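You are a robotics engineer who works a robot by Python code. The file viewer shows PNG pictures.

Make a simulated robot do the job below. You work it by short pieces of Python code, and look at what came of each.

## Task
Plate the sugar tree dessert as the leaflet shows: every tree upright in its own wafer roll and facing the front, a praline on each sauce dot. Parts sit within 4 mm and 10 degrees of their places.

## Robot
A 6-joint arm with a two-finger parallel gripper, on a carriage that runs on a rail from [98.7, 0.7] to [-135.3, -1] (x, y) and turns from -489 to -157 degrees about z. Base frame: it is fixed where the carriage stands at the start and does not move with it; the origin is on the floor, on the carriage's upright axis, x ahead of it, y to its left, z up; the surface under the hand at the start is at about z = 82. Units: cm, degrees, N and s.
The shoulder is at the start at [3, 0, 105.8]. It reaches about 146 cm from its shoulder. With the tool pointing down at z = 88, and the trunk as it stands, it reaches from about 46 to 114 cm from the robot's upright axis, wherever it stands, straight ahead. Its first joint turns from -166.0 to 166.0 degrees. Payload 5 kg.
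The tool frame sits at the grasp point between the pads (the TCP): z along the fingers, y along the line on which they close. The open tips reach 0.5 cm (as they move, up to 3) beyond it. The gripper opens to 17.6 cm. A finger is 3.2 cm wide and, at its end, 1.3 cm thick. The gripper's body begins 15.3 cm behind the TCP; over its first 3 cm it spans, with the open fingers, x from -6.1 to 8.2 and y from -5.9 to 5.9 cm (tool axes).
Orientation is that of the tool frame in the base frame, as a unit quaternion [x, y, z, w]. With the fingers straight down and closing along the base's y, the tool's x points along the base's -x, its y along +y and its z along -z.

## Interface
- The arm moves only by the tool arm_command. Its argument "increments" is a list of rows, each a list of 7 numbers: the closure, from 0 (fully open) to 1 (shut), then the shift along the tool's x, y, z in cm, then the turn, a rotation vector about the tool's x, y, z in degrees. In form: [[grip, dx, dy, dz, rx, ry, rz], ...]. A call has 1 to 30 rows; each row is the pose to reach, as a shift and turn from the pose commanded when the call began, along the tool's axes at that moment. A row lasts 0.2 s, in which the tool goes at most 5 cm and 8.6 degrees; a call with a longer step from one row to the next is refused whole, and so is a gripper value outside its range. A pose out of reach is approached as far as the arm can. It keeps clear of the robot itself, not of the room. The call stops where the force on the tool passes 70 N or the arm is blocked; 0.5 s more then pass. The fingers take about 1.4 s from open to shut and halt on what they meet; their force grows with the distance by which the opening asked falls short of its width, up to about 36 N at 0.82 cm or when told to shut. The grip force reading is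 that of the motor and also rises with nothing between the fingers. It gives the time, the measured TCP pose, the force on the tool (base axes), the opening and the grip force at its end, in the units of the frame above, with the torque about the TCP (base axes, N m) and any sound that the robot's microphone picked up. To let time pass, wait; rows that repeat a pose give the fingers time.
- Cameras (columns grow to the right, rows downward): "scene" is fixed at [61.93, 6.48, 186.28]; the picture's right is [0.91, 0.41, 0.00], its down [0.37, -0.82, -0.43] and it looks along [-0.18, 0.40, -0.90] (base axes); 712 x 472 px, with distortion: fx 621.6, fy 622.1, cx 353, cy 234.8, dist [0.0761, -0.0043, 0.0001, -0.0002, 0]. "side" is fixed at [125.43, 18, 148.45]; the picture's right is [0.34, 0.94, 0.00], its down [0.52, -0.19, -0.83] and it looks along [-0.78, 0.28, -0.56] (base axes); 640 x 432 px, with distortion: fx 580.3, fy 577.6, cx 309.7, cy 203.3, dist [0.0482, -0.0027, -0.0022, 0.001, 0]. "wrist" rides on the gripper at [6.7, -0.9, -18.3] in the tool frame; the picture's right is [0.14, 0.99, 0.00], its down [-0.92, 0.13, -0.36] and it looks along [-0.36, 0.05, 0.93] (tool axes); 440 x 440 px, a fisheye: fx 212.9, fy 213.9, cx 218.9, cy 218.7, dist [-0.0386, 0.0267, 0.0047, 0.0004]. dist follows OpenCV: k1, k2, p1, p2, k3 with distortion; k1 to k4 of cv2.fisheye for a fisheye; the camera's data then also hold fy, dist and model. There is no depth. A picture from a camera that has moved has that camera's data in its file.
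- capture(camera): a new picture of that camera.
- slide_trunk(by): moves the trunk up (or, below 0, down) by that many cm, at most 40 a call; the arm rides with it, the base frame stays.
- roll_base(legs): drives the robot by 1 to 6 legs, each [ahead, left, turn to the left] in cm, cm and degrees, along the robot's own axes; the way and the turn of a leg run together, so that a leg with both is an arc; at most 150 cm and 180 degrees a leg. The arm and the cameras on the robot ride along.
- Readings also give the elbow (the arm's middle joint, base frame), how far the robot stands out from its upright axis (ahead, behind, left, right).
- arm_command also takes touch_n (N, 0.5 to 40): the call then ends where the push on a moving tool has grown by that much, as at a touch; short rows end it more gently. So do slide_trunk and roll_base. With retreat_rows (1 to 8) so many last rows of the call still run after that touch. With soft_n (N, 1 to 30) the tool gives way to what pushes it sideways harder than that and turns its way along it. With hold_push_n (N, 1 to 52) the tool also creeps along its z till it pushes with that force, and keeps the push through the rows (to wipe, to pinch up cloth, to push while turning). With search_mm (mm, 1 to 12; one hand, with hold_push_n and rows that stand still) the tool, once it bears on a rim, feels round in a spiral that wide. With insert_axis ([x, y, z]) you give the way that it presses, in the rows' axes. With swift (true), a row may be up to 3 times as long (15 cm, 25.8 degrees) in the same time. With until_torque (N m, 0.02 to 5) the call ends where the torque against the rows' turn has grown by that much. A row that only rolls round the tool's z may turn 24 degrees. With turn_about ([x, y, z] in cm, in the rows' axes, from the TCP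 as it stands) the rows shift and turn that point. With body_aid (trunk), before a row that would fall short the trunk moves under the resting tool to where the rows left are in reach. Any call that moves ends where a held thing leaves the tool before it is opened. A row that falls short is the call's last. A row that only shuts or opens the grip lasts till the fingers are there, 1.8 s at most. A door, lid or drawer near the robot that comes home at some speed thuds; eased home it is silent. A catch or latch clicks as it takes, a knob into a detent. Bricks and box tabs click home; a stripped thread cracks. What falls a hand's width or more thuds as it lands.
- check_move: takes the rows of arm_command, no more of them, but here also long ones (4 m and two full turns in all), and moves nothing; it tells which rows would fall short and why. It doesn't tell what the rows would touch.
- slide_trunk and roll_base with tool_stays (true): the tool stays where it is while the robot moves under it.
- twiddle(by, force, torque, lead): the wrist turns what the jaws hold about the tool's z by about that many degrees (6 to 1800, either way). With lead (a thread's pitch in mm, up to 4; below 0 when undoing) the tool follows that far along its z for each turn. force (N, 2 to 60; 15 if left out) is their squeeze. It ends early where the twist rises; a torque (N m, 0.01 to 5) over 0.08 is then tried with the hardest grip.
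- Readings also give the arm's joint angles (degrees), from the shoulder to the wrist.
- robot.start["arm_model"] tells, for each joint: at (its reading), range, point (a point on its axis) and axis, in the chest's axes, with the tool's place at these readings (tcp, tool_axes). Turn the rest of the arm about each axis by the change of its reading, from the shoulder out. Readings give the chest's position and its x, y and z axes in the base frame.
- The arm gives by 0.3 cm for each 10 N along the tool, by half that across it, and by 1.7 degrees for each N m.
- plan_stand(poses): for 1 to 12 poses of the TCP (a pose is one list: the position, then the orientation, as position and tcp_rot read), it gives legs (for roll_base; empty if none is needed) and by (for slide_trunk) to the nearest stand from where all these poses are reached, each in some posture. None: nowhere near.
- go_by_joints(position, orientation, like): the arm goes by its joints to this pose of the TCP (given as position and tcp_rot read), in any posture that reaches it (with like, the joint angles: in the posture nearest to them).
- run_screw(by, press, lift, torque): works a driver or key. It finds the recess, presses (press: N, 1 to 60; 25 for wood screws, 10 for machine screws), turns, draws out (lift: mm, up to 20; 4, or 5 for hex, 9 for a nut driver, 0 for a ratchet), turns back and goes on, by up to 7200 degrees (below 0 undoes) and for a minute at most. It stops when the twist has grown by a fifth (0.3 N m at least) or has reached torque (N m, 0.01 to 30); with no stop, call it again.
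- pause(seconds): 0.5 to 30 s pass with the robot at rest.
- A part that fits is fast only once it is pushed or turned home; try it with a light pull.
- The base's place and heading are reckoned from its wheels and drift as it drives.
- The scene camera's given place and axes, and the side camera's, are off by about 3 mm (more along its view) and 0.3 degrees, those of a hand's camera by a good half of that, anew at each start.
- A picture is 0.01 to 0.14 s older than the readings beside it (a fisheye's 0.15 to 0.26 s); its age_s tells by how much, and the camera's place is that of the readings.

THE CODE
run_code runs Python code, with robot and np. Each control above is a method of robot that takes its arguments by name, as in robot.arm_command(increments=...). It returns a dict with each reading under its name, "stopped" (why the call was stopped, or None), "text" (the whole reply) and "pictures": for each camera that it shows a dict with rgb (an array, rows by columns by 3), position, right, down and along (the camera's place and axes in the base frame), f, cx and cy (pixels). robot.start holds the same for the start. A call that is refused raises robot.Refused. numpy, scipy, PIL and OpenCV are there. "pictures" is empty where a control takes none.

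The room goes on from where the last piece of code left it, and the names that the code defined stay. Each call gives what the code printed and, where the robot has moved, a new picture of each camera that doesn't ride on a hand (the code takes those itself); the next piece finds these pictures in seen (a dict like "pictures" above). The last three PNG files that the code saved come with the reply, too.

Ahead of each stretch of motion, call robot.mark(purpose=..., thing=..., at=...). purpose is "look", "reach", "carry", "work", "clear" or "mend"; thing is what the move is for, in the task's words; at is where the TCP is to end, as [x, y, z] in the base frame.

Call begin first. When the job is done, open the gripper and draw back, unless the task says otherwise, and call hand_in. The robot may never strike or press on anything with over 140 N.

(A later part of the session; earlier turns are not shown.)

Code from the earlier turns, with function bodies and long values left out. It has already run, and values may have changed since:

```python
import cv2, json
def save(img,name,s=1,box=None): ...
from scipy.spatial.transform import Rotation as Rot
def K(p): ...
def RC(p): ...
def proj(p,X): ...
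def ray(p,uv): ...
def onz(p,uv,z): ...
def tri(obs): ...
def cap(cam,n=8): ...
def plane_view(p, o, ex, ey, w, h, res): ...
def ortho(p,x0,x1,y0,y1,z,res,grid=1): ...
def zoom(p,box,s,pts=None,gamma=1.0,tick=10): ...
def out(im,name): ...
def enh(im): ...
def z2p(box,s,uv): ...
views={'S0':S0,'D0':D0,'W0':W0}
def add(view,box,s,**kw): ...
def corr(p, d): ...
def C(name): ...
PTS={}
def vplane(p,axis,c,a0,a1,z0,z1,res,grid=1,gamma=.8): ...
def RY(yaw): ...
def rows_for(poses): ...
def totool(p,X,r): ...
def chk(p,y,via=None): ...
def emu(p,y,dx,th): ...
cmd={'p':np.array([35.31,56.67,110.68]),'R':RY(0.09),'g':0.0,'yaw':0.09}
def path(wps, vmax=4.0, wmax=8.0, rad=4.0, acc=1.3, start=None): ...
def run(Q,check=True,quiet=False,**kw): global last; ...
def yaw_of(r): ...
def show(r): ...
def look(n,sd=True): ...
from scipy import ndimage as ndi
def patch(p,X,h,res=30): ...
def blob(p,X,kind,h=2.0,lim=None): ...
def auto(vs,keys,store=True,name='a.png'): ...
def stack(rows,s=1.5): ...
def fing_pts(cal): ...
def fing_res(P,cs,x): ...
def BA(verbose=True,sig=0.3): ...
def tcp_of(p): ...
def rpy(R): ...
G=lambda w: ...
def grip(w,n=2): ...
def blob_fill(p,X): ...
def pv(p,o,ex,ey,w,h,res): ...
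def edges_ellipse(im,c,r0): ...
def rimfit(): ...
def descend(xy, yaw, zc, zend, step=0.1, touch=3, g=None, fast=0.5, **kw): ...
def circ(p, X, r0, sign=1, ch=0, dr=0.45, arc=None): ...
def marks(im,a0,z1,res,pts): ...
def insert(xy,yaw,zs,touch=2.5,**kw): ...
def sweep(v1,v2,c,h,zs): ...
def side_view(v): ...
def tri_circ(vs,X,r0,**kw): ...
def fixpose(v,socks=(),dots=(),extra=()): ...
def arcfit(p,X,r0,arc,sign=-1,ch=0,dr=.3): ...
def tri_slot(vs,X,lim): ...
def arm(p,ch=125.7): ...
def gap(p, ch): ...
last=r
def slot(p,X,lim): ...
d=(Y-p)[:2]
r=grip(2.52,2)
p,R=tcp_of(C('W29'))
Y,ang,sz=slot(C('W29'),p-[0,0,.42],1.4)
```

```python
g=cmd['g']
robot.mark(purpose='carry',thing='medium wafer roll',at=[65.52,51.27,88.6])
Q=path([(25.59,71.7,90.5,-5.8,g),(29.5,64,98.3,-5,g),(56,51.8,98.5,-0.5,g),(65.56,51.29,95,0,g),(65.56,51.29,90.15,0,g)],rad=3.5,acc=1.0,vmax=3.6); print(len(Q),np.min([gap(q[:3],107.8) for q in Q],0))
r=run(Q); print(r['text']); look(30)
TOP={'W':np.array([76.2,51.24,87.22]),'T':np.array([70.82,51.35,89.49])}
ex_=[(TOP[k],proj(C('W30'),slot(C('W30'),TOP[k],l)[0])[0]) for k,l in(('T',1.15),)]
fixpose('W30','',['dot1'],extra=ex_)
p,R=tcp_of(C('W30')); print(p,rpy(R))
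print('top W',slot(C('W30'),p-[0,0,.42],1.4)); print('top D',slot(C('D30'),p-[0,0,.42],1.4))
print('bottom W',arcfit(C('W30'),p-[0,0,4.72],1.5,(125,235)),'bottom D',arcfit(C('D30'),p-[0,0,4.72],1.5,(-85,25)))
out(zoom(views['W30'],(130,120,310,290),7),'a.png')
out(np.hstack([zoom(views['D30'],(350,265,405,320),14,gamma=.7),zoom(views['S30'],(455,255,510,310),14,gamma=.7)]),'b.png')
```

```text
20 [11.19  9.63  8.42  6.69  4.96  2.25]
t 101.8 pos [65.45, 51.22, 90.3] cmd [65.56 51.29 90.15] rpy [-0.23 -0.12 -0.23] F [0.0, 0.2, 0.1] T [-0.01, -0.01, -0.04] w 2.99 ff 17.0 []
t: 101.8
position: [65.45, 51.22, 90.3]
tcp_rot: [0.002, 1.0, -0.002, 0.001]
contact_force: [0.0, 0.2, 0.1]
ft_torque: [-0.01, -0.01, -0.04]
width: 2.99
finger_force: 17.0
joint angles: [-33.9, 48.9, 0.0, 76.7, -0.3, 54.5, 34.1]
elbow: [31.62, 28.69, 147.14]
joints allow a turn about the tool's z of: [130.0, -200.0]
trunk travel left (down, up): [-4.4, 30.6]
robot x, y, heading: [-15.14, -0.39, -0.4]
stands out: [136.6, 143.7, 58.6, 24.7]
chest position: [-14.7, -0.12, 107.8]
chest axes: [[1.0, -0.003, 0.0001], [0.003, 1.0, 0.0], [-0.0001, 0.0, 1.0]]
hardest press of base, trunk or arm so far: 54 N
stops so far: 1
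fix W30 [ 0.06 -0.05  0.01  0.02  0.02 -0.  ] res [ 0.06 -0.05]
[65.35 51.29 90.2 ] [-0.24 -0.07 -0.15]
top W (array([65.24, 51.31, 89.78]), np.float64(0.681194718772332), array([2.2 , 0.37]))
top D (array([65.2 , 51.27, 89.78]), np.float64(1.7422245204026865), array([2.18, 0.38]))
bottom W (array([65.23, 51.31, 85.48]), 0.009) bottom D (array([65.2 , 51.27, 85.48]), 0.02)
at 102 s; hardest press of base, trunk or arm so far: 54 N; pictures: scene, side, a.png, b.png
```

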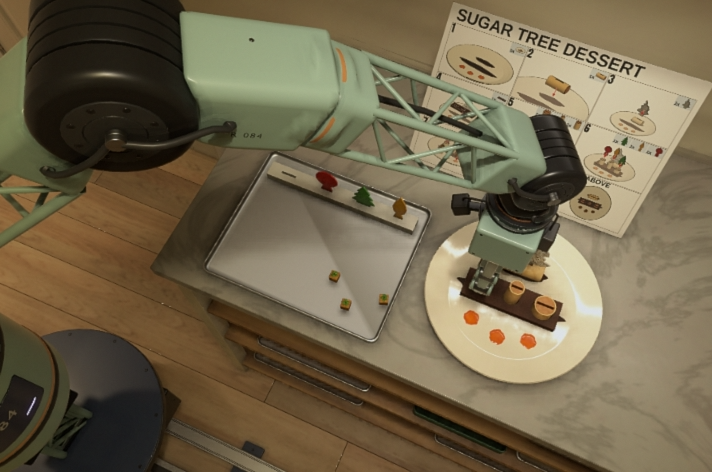

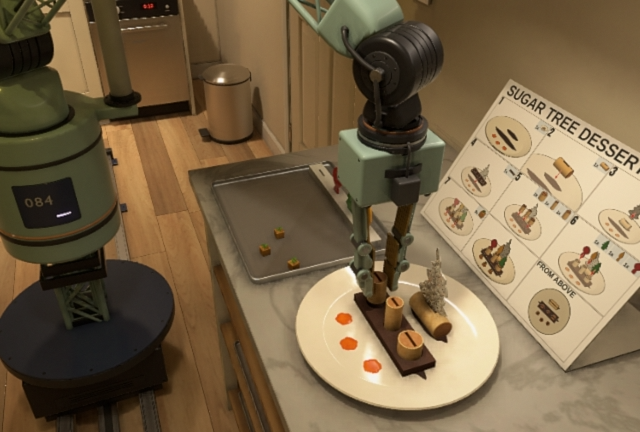

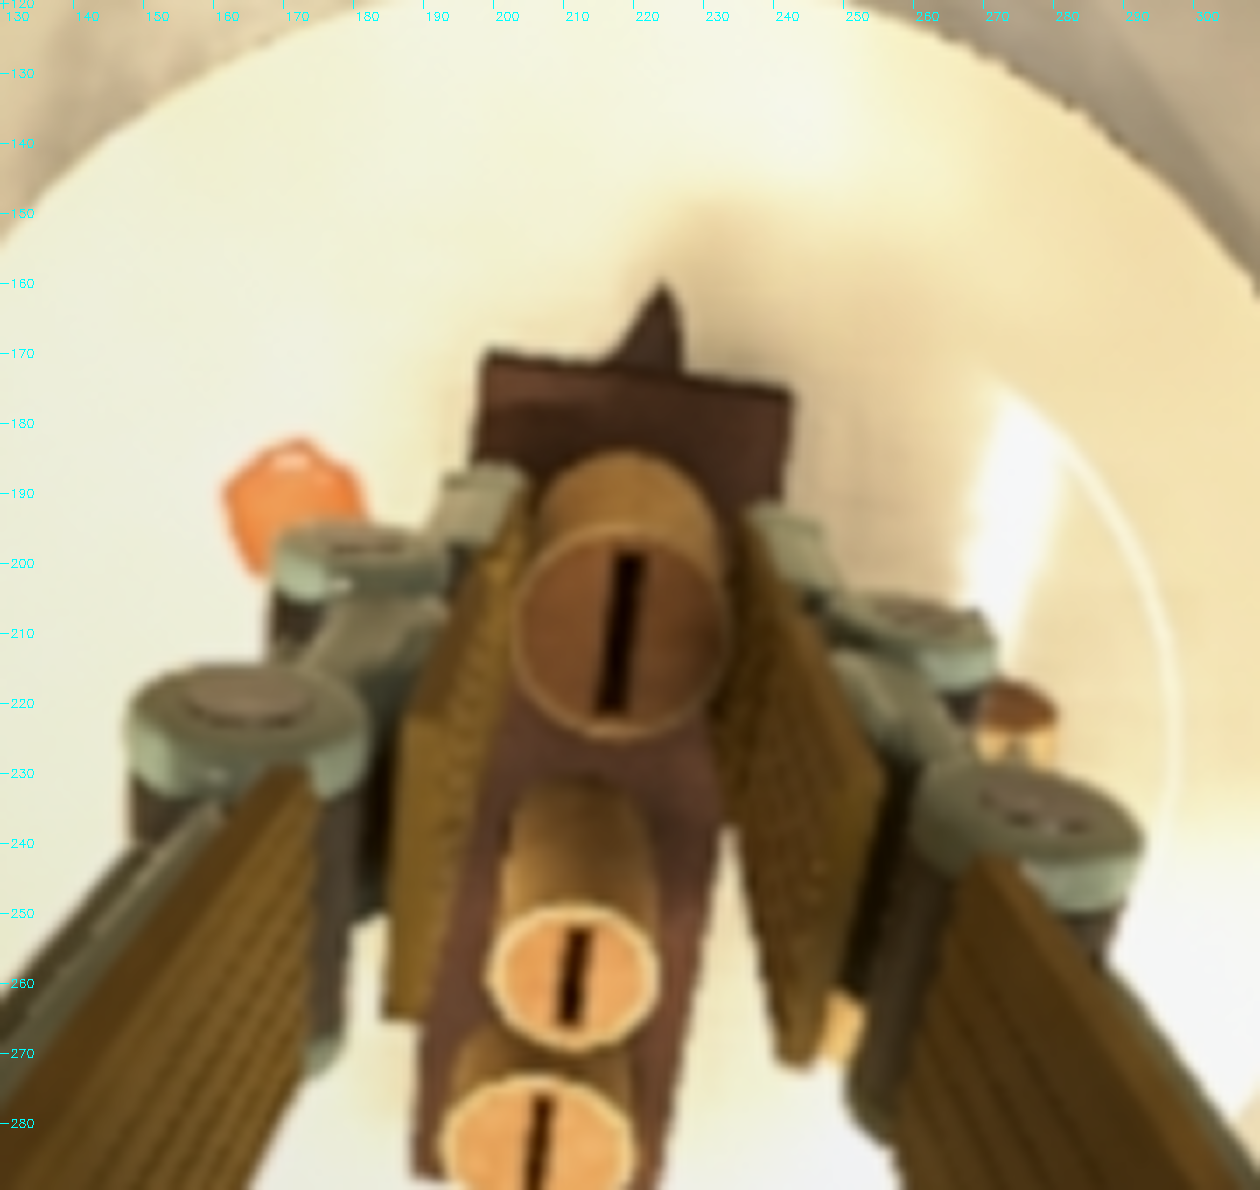

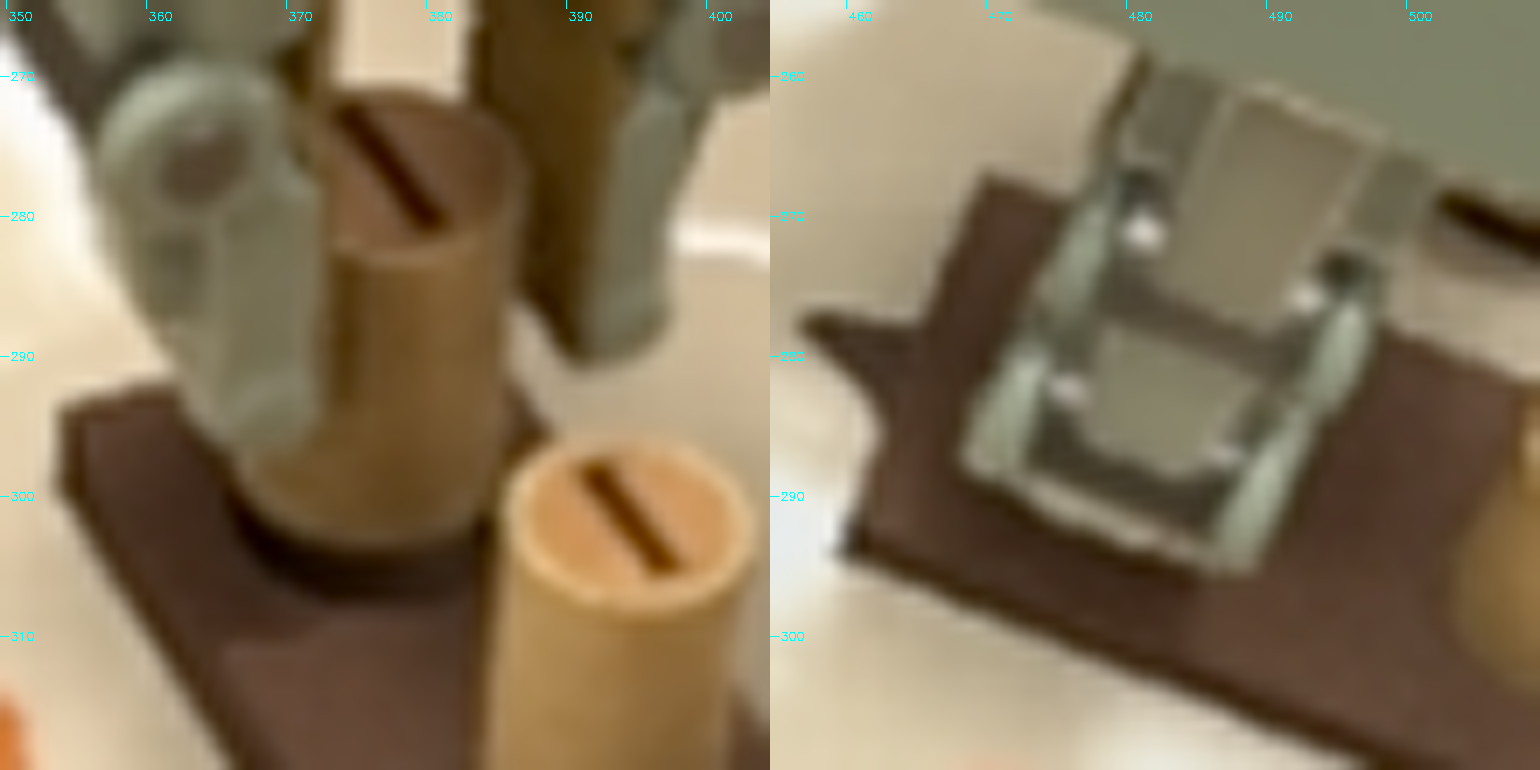

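```python
r=run(np.array([[65.72,51.28,90.05,0,g],[65.83,51.27,89.95,0,g],[65.83,51.27,89.85,0,g]])); look(31)
def chkM(n):
    v='W%d'%n; ex_=[(TOP[k],proj(C(v),slot(C(v),TOP[k],l)[0])[0]) for k,l in(('T',1.15),)]
    fixpose(v,'',[],extra=ex_); p,R=tcp_of(C(v)); print(p,rpy(R))
    print('top W',slot(C(v),p-[0,0,.42],1.4)); print('top D',slot(C('D%d'%n),p-[0,0,.42],1.4))
    print('bottom W',arcfit(C(v),p-[0,0,4.72],1.5,(125,235)),'bottom D',arcfit(C('D%d'%n),p-[0,0,4.72],1.5,(-85,0)))
    out(np.hstack([zoom(views['D%d'%n],(355,270,400,320),16,gamma=.6),zoom(views[v],(195,175,240,225),16,gamma=.6)]),'b.png')
chkM(31)
```

```text
t 102.6 pos [65.84, 51.11, 89.91] cmd [65.83 51.27 89.85] rpy [-0.23 -0.12 -0.23] F [-0.2, -0.4, -0.2] T [-0.01, -0.02, -0.01] w 2.99 ff 17.0 []
fix W31 [ 0.04 -0.15  0.03  0.06  0.02 -0.  ] res [ 0.04 -0.16]
[65.65 51.27 89.96] [-0.33 -0.01 -0.15]
top W (array([65.54, 51.29, 89.54]), np.float64(0.5404572573403641), array([2.21, 0.36]))
top D (array([65.53, 51.26, 89.54]), np.float64(2.8739852415417033), array([2.21, 0.38]))
bottom W (array([65.54, 51.28, 85.24]), 0.009) bottom D (array([65.56, 51.3 , 85.24]), 0.007)
at 103 s; hardest press of base, trunk or arm so far: 54 N; pictures: scene, side, b.png
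```

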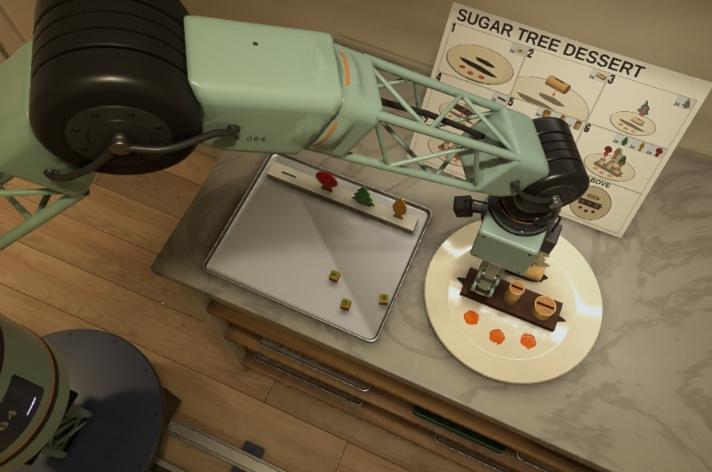

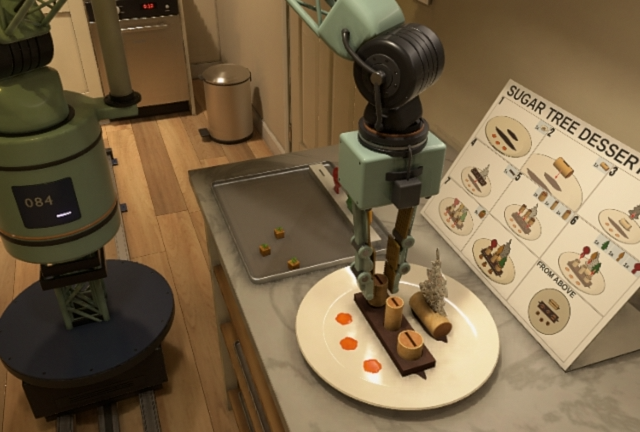

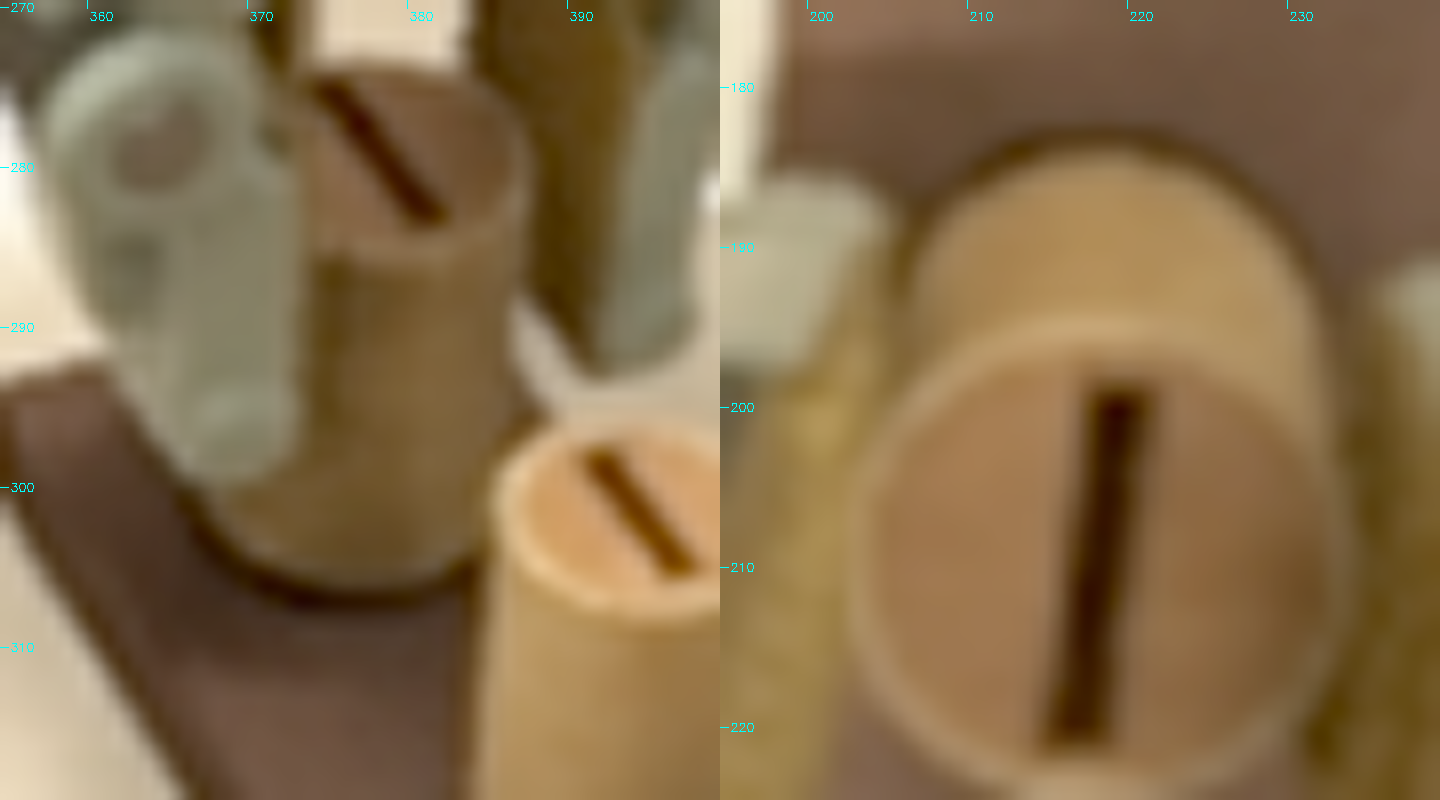

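```python
r=insert((65.82,51.26),0,list(np.arange(89.73,88.15,-.12)),touch=2.5); look(32); chkM(32)
```

```text
STOPPED stopped in row 12: the force on the tool changed by as much as was asked; the commanded pose now lies on the row's line, as far along as the tool got
t 105.6 pos [65.72, 51.25, 88.69] cmd [65.72 51.25 88.69] rpy [-0.23 -0.12 -0.23] F [-0.5, 0.0, 0.7] T [0.01, 0.02, 0.01] w 2.99 ff 17.0 []
fix W32 [-0.   -0.06  0.01  0.02 -0.    0.  ] res [-0.   -0.06]
[65.66 51.18 88.69] [-0.32 -0.01 -0.17]
top W (array([65.56, 51.2 , 88.27]), np.float64(0.37461387538715485), array([2.24, 0.36]))
top D (array([65.53, 51.21, 88.27]), np.float64(1.4655920550434018), array([2.2 , 0.36]))
bottom W (array([65.8 , 51.42, 83.97]), 0.11) bottom D (array([65.38, 51.32, 83.97]), 0.055)
at 106 s; hardest press of base, trunk or arm so far: 54 N; pictures: scene, side, b.png
```

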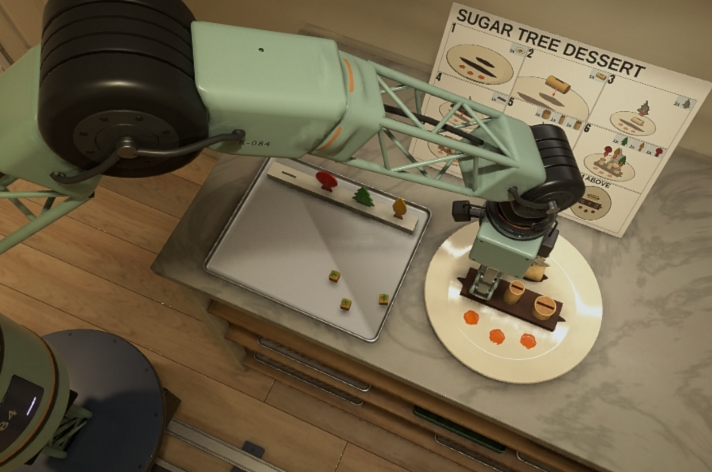

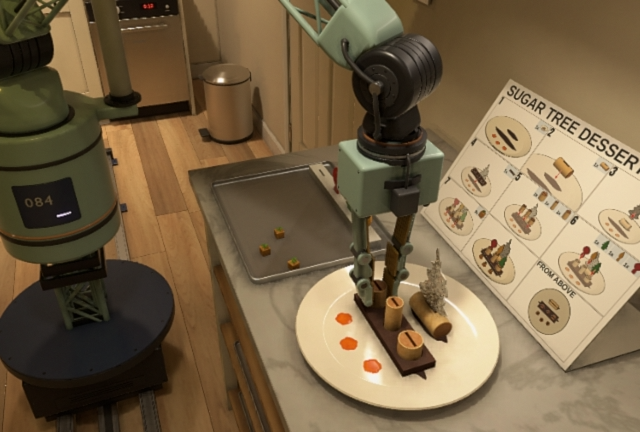

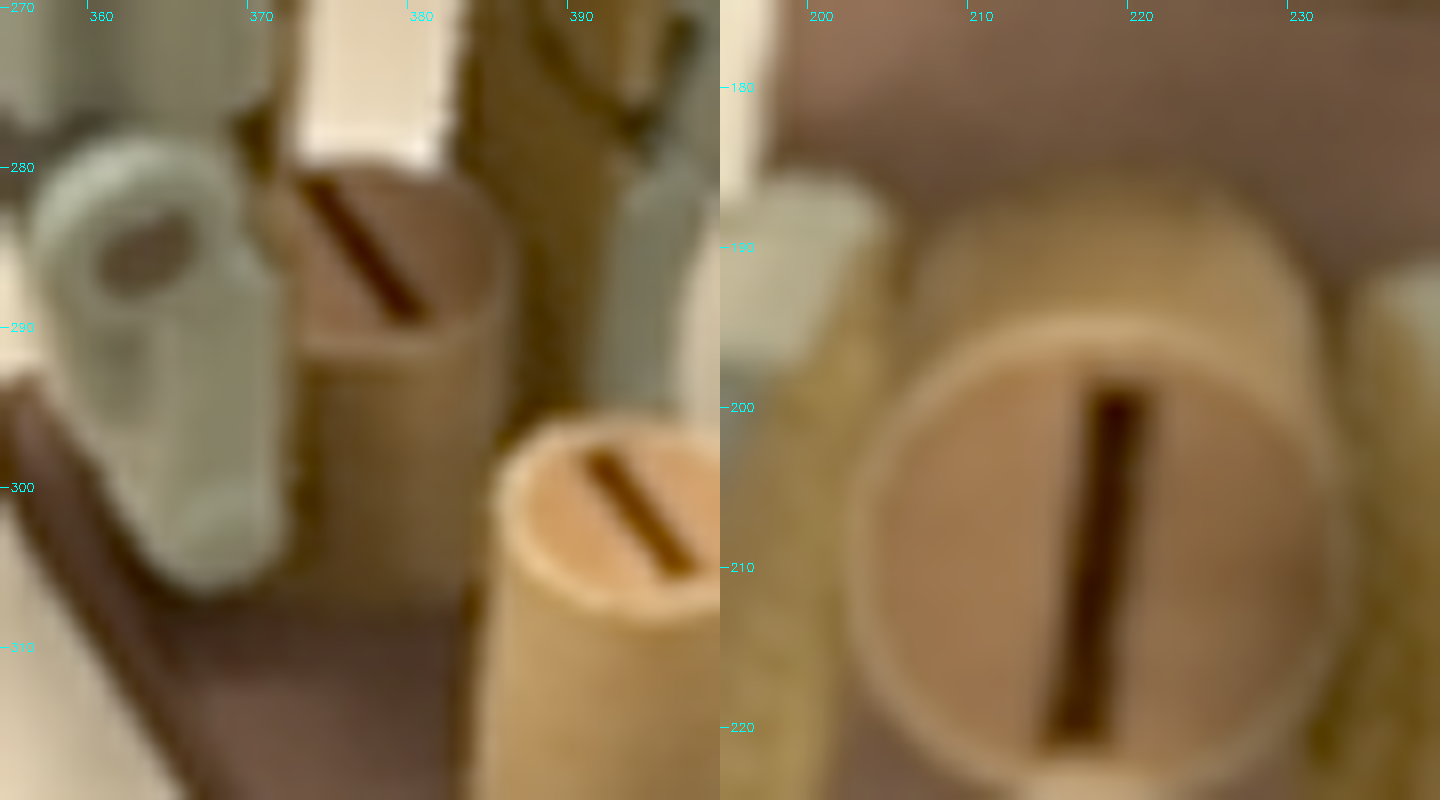

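```python
robot.mark(purpose='clear',thing='medium wafer roll',at=[65.6,51.2,94])
r=grip(3.9,1)
cmd['R']=Rot.from_euler('x',-0.22,degrees=True).as_matrix()@cmd['R']
robot.mark(purpose='reach',thing='green sugar tree',at=[40.35,57.8,89.4])
Q=path([(65.82,51.26,96,0,G(3.9)),(50,53,97.5,0,G(3.0)),(40.4,57.8,97.5,0,G(2.2)),(40.4,57.8,94.3,0,G(2.2))],rad=3); print(len(Q),np.min([gap(q[:3],107.8) for q in Q],0))
r=run(Q); look(33); assert 'leant' not in r['text']
def tri_slot(vs,X,lim):
    X=np.array(X,float)
    for it in range(2):
        obs=[];an=[]
        for v in vs:
            Y,ang,sz=slot(C(v),X,lim); obs.append((C(v),proj(C(v),Y)[0])); an.append((round(float(ang),1),sz))
        X,e=tri(obs)
    return X,an
for k,X,l in(('W',TOP['W'],1.6),('T',TOP['T'],1.15),('M',[65.54,51.2,88.27],1.4)):
    TOP[k],an=tri_slot(['S33','D33'],X,l); print(k,TOP[k],an)
PTS['rs1']=np.array([24.8,57.78,84.55])
p,R=tcp_of(C('W33')); print(p,rpy(R), slot(C('W33'),PTS['rs1'],1.7),slot(C('S33'),PTS['rs1'],1.7))
out(zoom(views['W33'],(170,110,270,260),8),'a.png')
out(np.vstack([ortho(C(v),22,52,55,61,84.55,45,1) for v in('W33','S33','S22')]),'b.png')
```

```text
t 106.1 pos [65.73, 51.25, 88.68] cmd [65.82 51.26 88.69] rpy [-0.23  0.    0.  ] F [0.3, -0.2, 0.2] T [0.0, -0.02, -0.02] w 3.86 ff 0.0 ['mean force: [-0.45, 0.25, 0.03]']
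12 [15.13 14.04 12.95 11.49 10.04 10.26]
t 109.1 pos [40.42, 57.91, 94.34] cmd [40.4 57.8 94.3] rpy [ 0.   -0.34  0.  ] F [-0.9, 0.4, -0.1] T [0.01, 0.0, -0.01] w 2.22 ff 0.4 []
W [76.22 51.25 87.21] [(0.3, array([2.83, 0.41])), (0.8, array([2.8 , 0.39]))]
T [70.83 51.35 89.49] [(0.4, array([1.81, 0.41])), (0.5, array([1.72, 0.38]))]
M [65.57 51.19 88.29] [(0.9, array([2.19, 0.41])), (0.7, array([2.26, 0.39]))]
[40.51 57.81 94.29] [ 0.02 -0.28 -0.01] (array([24.95, 57.76, 84.55]), np.float64(0.07791471843296449), array([2.72, 0.35])) (array([24.87, 57.81, 84.55]), np.float64(-0.1580533054444686), array([2.88, 0.41]))
at 109 s; hardest press of base, trunk or arm so far: 54 N; pictures: scene, side, a.png, b.png
```

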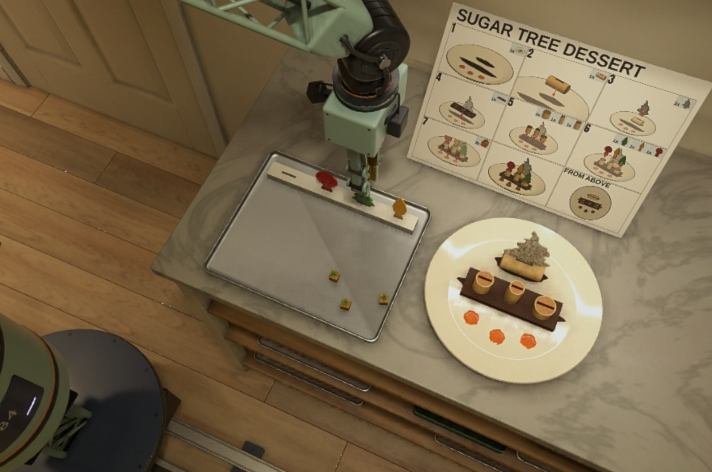

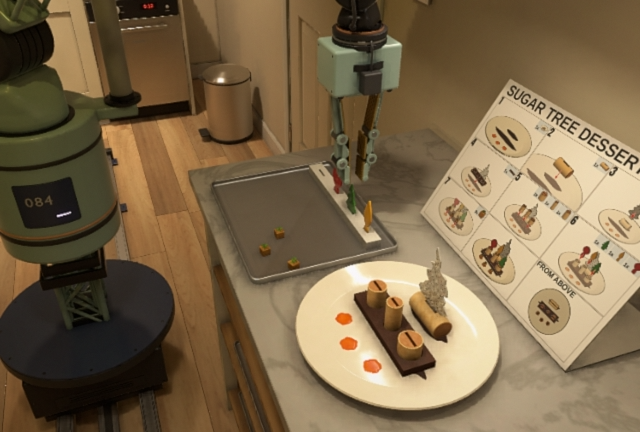

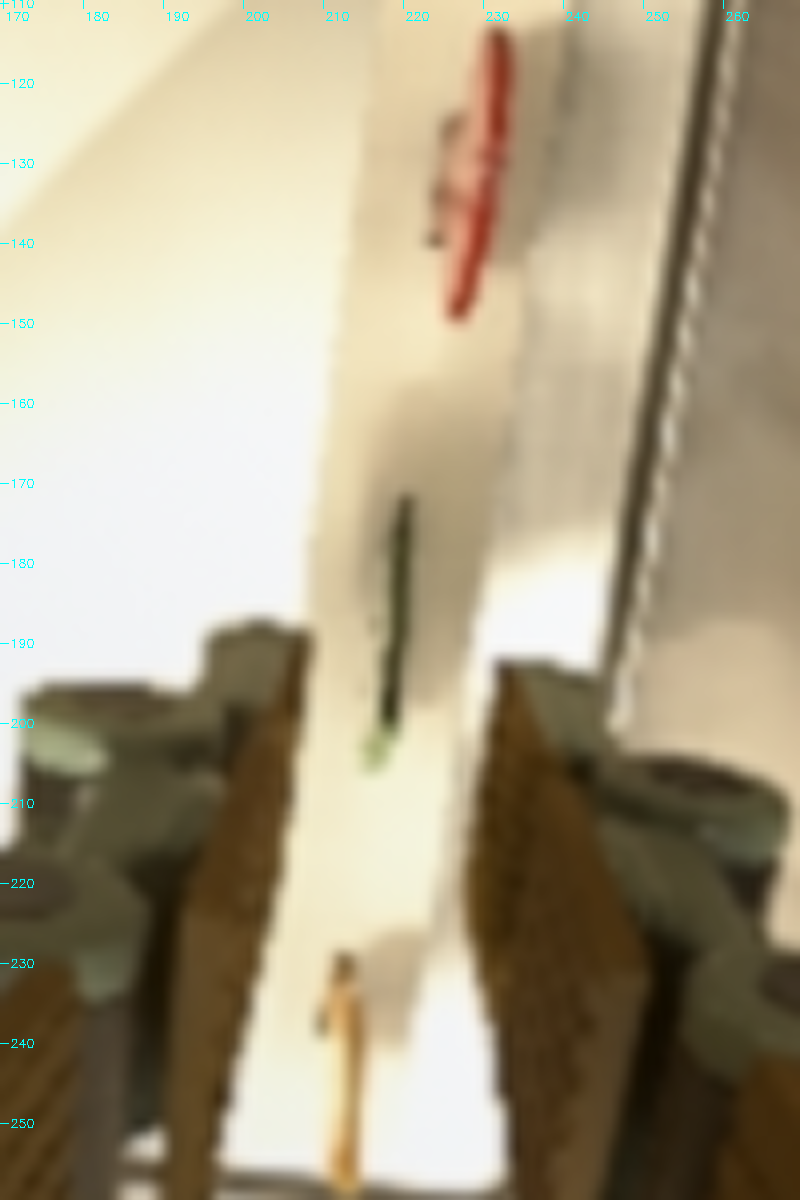

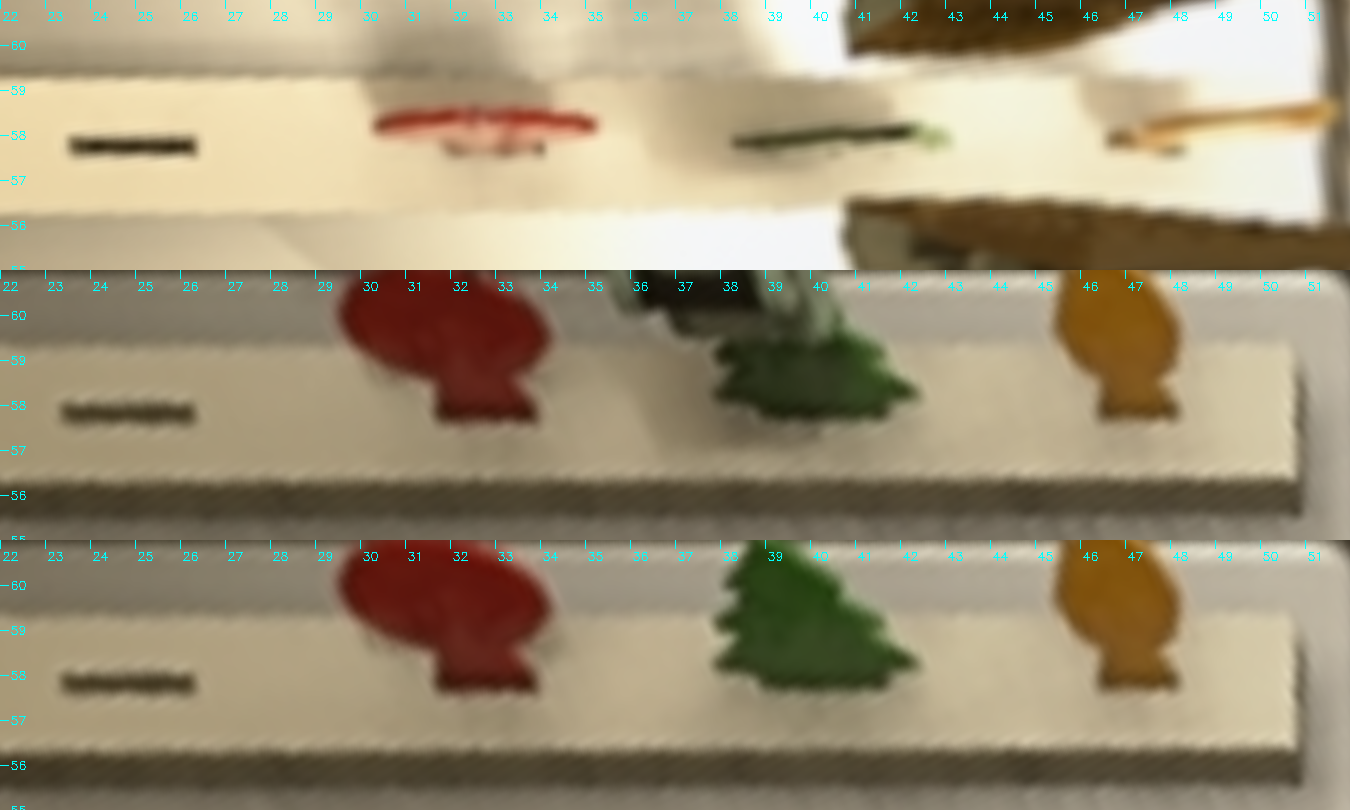

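```python
def pinch():
    a=np.r_[cmd['p'],cmd['yaw'],0]; Q=np.array([a]*4); Q[:,4]=[G(1.1),G(0.6),G(0.03),G(0.03)]
    return run(Q,check=False)
r=run(path([(40.33,57.76,89.4,0,G(1.7))],vmax=1.5))
r=pinch(); look(34)
p,R=tcp_of(C('W34')); print(p,rpy(R))
out(np.hstack([vplane(C('S34'),'y',57.7,35,46,82,94,60),vplane(C('D34'),'x',40.3,53,63,82,94,60)]),'b.png')
```

```text
t 110.3 pos [40.24, 57.63, 89.47] cmd [40.33 57.76 89.4 ] rpy [ 0.11 -0.11 -0.  ] F [0.7, 0.6, -0.2] T [-0.02, 0.0, 0.0] w 1.76 ff 0.0 []
t 112.7 pos [40.24, 57.62, 89.5] cmd [40.33 57.76 89.4 ] rpy [ 0.11 -0.11 -0.  ] F [0.3, -0.6, 0.1] T [-0.01, 0.0, 0.03] w 0.23 ff 29.4 ['mean force: [0.2, -0.03, 0.06]']
[40.2  57.59 89.43] [-0.11 -0.09 -0.07]
at 113 s; hardest press of base, trunk or arm so far: 54 N; pictures: scene, side, b.png
```

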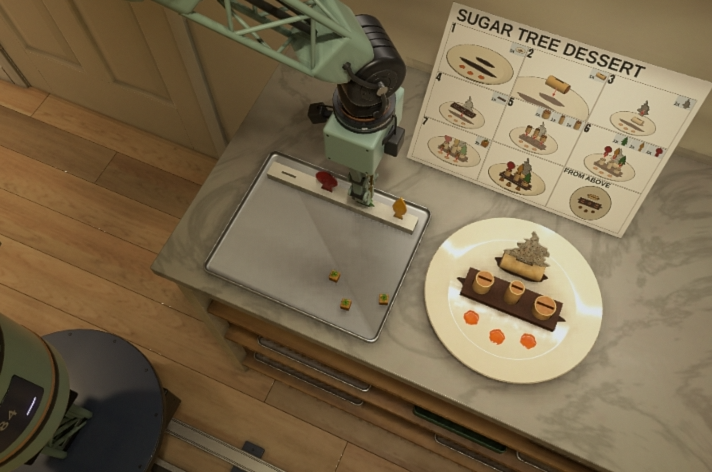

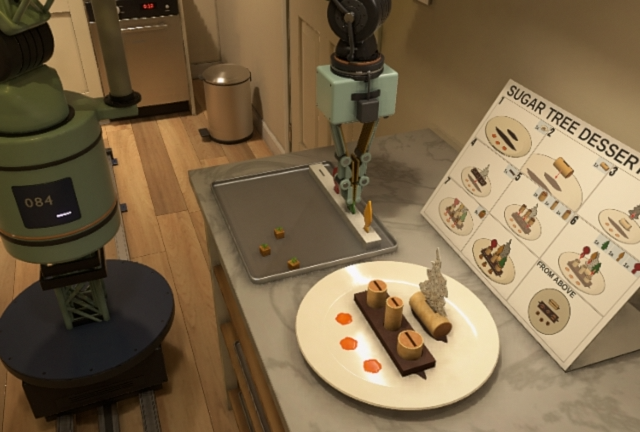

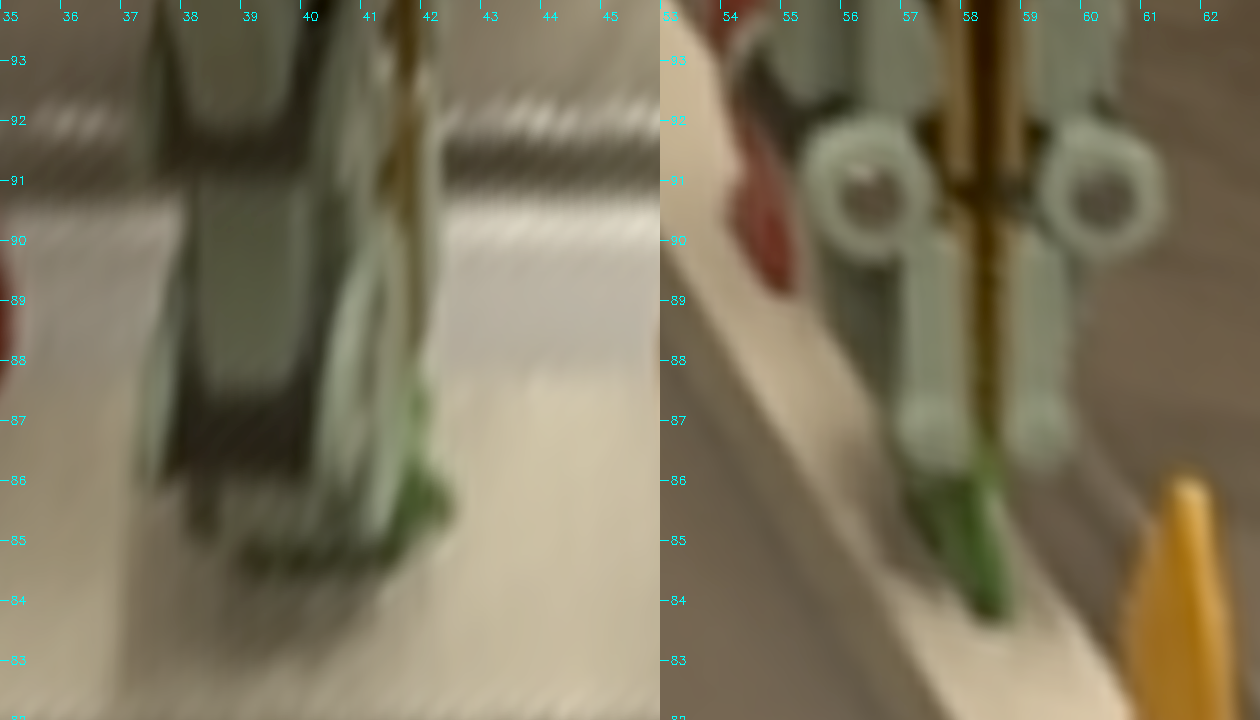

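```python
g=cmd['g']
robot.mark(purpose='carry',thing='green sugar tree',at=[76.15,51.25,92.1])
Q=path([(40.33,57.8,95.2,0,g),(43,52.5,98.5,0,g),(62,51,100,0.5,g),(76.28,51.27,100,0.6,g),(76.28,51.27,94.7,0.6,g)],rad=3,acc=1.0); print(len(Q)); print(Q[:6])
r=run(Q); look(35)
def tops(v,keys):
    return [(TOP[k],proj(C(v),slot(C(v),TOP[k],{'W':1.6,'T':1.15,'M':1.4}[k])[0])[0]) for k in keys]
fixpose('W35','',['dot1','dot2','dot3'],extra=tops('W35','MT'))
p,R=tcp_of(C('W35')); print(p,rpy(R))
out(np.hstack([vplane(C(v),'y',51.25,72,80,85,94,80,gamma=.7) for v in('S35','D35')]),'a.png')
out(ortho(C('W35'),71,79,48.5,54,87.21,160,1),'b.png')
out(zoom(views['D35'],(385,295,440,360),14,gamma=.7),'c.png')
```

```text
17
[[40.33 57.77 90.25  0.    1.  ]
 [40.33 57.78 91.94  0.    1.  ]
 [40.53 57.4  94.42  0.    1.  ]
 [41.59 55.3  96.76  0.    1.  ]
 [43.82 52.82 98.33  0.03  1.  ]
 [47.45 52.15 98.85  0.12  1.  ]]
t 116.6 pos [76.28, 51.16, 94.82] cmd [76.28 51.27 94.7 ] rpy [0.   0.   0.46] F [0.1, 0.0, -0.7] T [0.02, 0.01, -0.01] w 0.23 ff 29.4 []
fix W35 [ 0.02 -0.06 -0.08  0.02 -0.02 -0.03] res [ 0.15  0.04  0.21 -0.26 -0.29  0.06 -0.12  0.12]
[76.09 51.16 94.81] [-0.23  0.06  0.48]
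at 117 s; hardest press of base, trunk or arm so far: 54 N; pictures: scene, side, a.png, b.png, c.png
```

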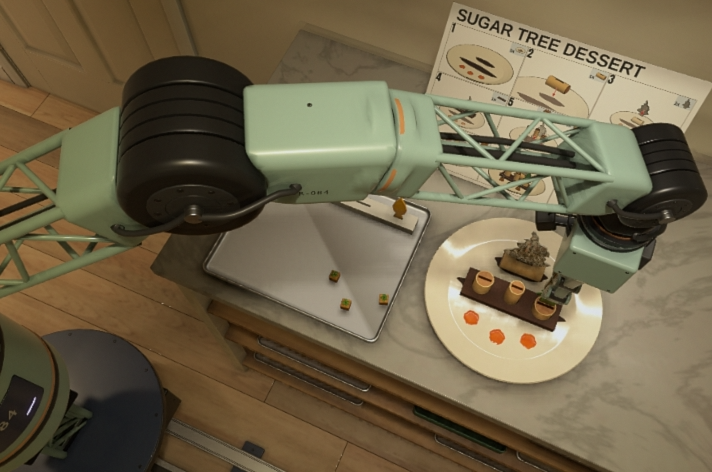

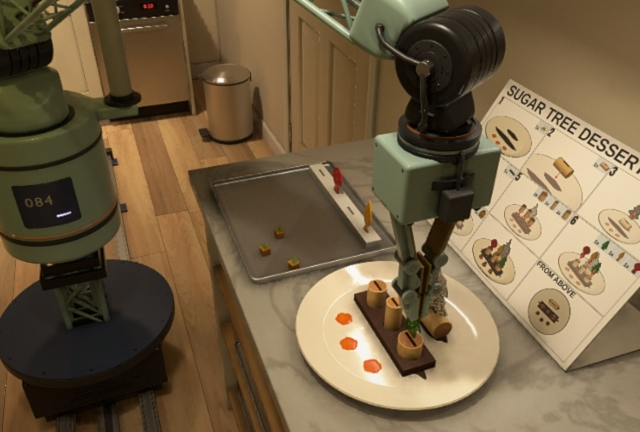

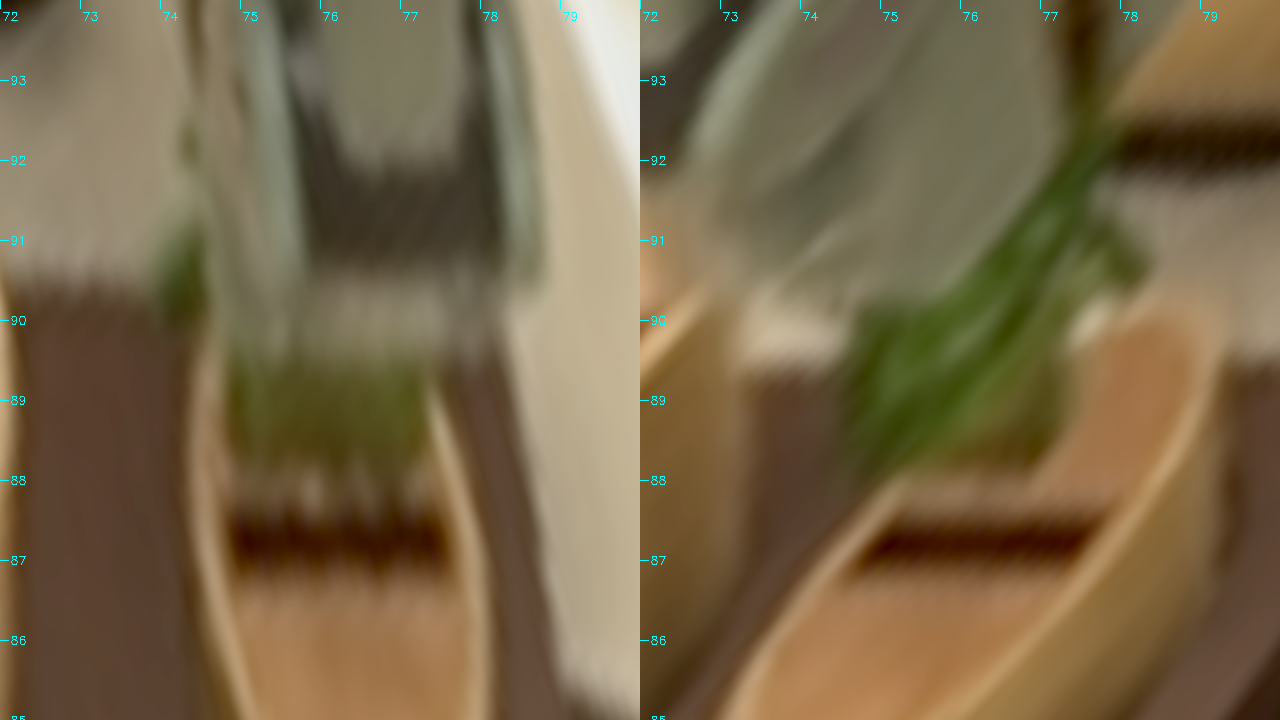

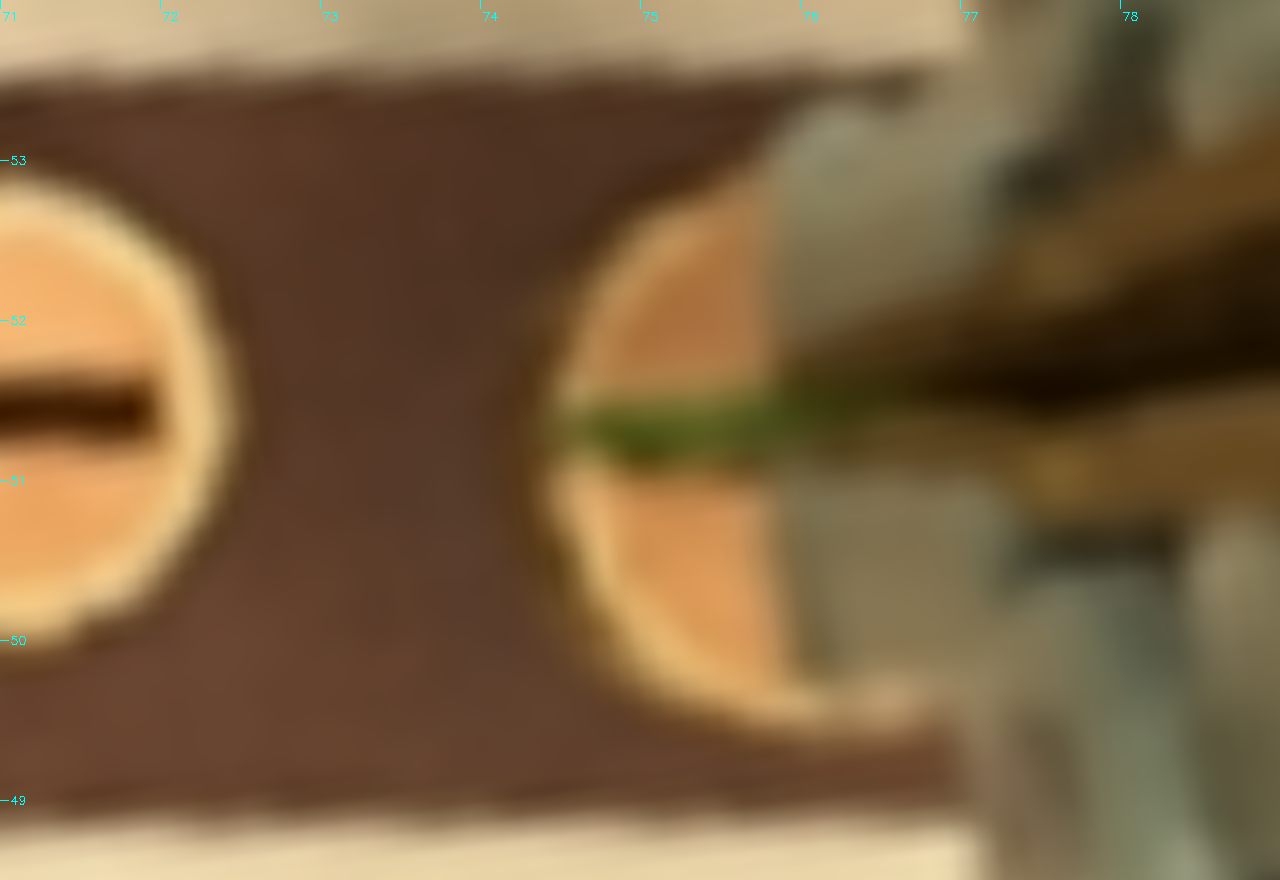

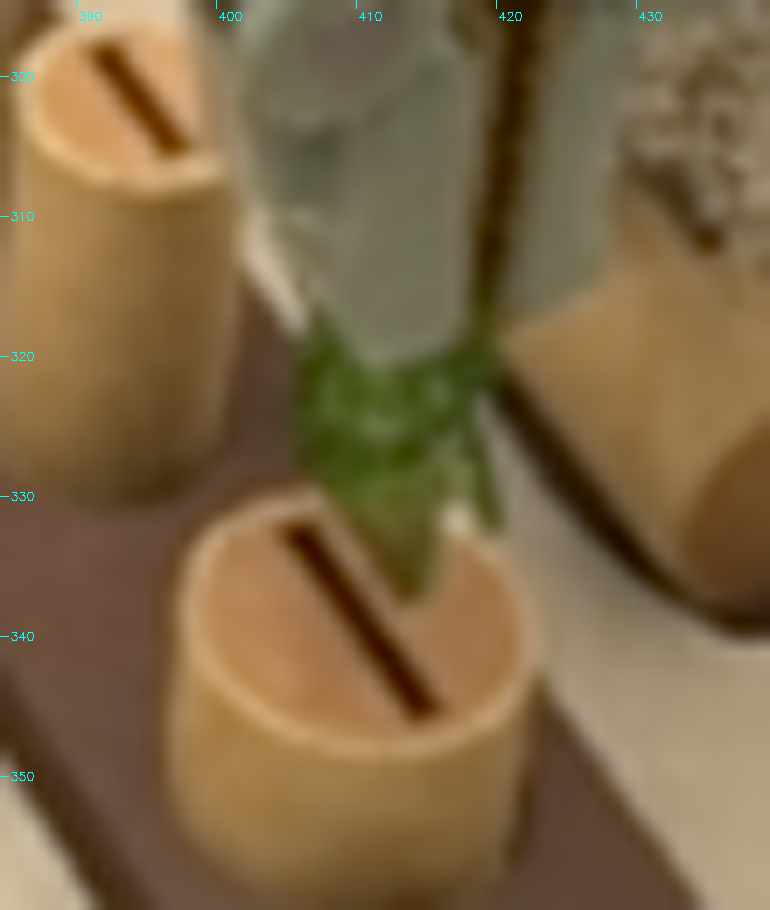

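```python
zs=[94.5,94.3]+list(np.arange(94.15,93.55,-.12))+list(np.arange(93.4,92.45,-.22))+list(np.arange(92.38,91.55,-.12))
r=insert((76.40,51.35),0.6,zs); look(36)
out(np.hstack([vplane(C(v),'y',51.25,72,80,84,93,80,gamma=.7) for v in('S36','D36')]),'a.png')
out(zoom(views['D36'],(385,300,440,365),14,gamma=.7),'c.png')
```

```text
STOPPED stopped in row 10: the force on the tool changed by as much as was asked; the commanded pose now lies on the row's line, as far along as the tool got
t 119.1 pos [76.35, 51.56, 93.49] cmd [76.35 51.56 93.49] rpy [0.   0.   0.46] F [0.6, 0.0, 0.5] T [0.0, 0.01, -0.01] w 0.23 ff 29.3 []
at 119 s; hardest press of base, trunk or arm so far: 54 N; pictures: scene, side, a.png, c.png
```

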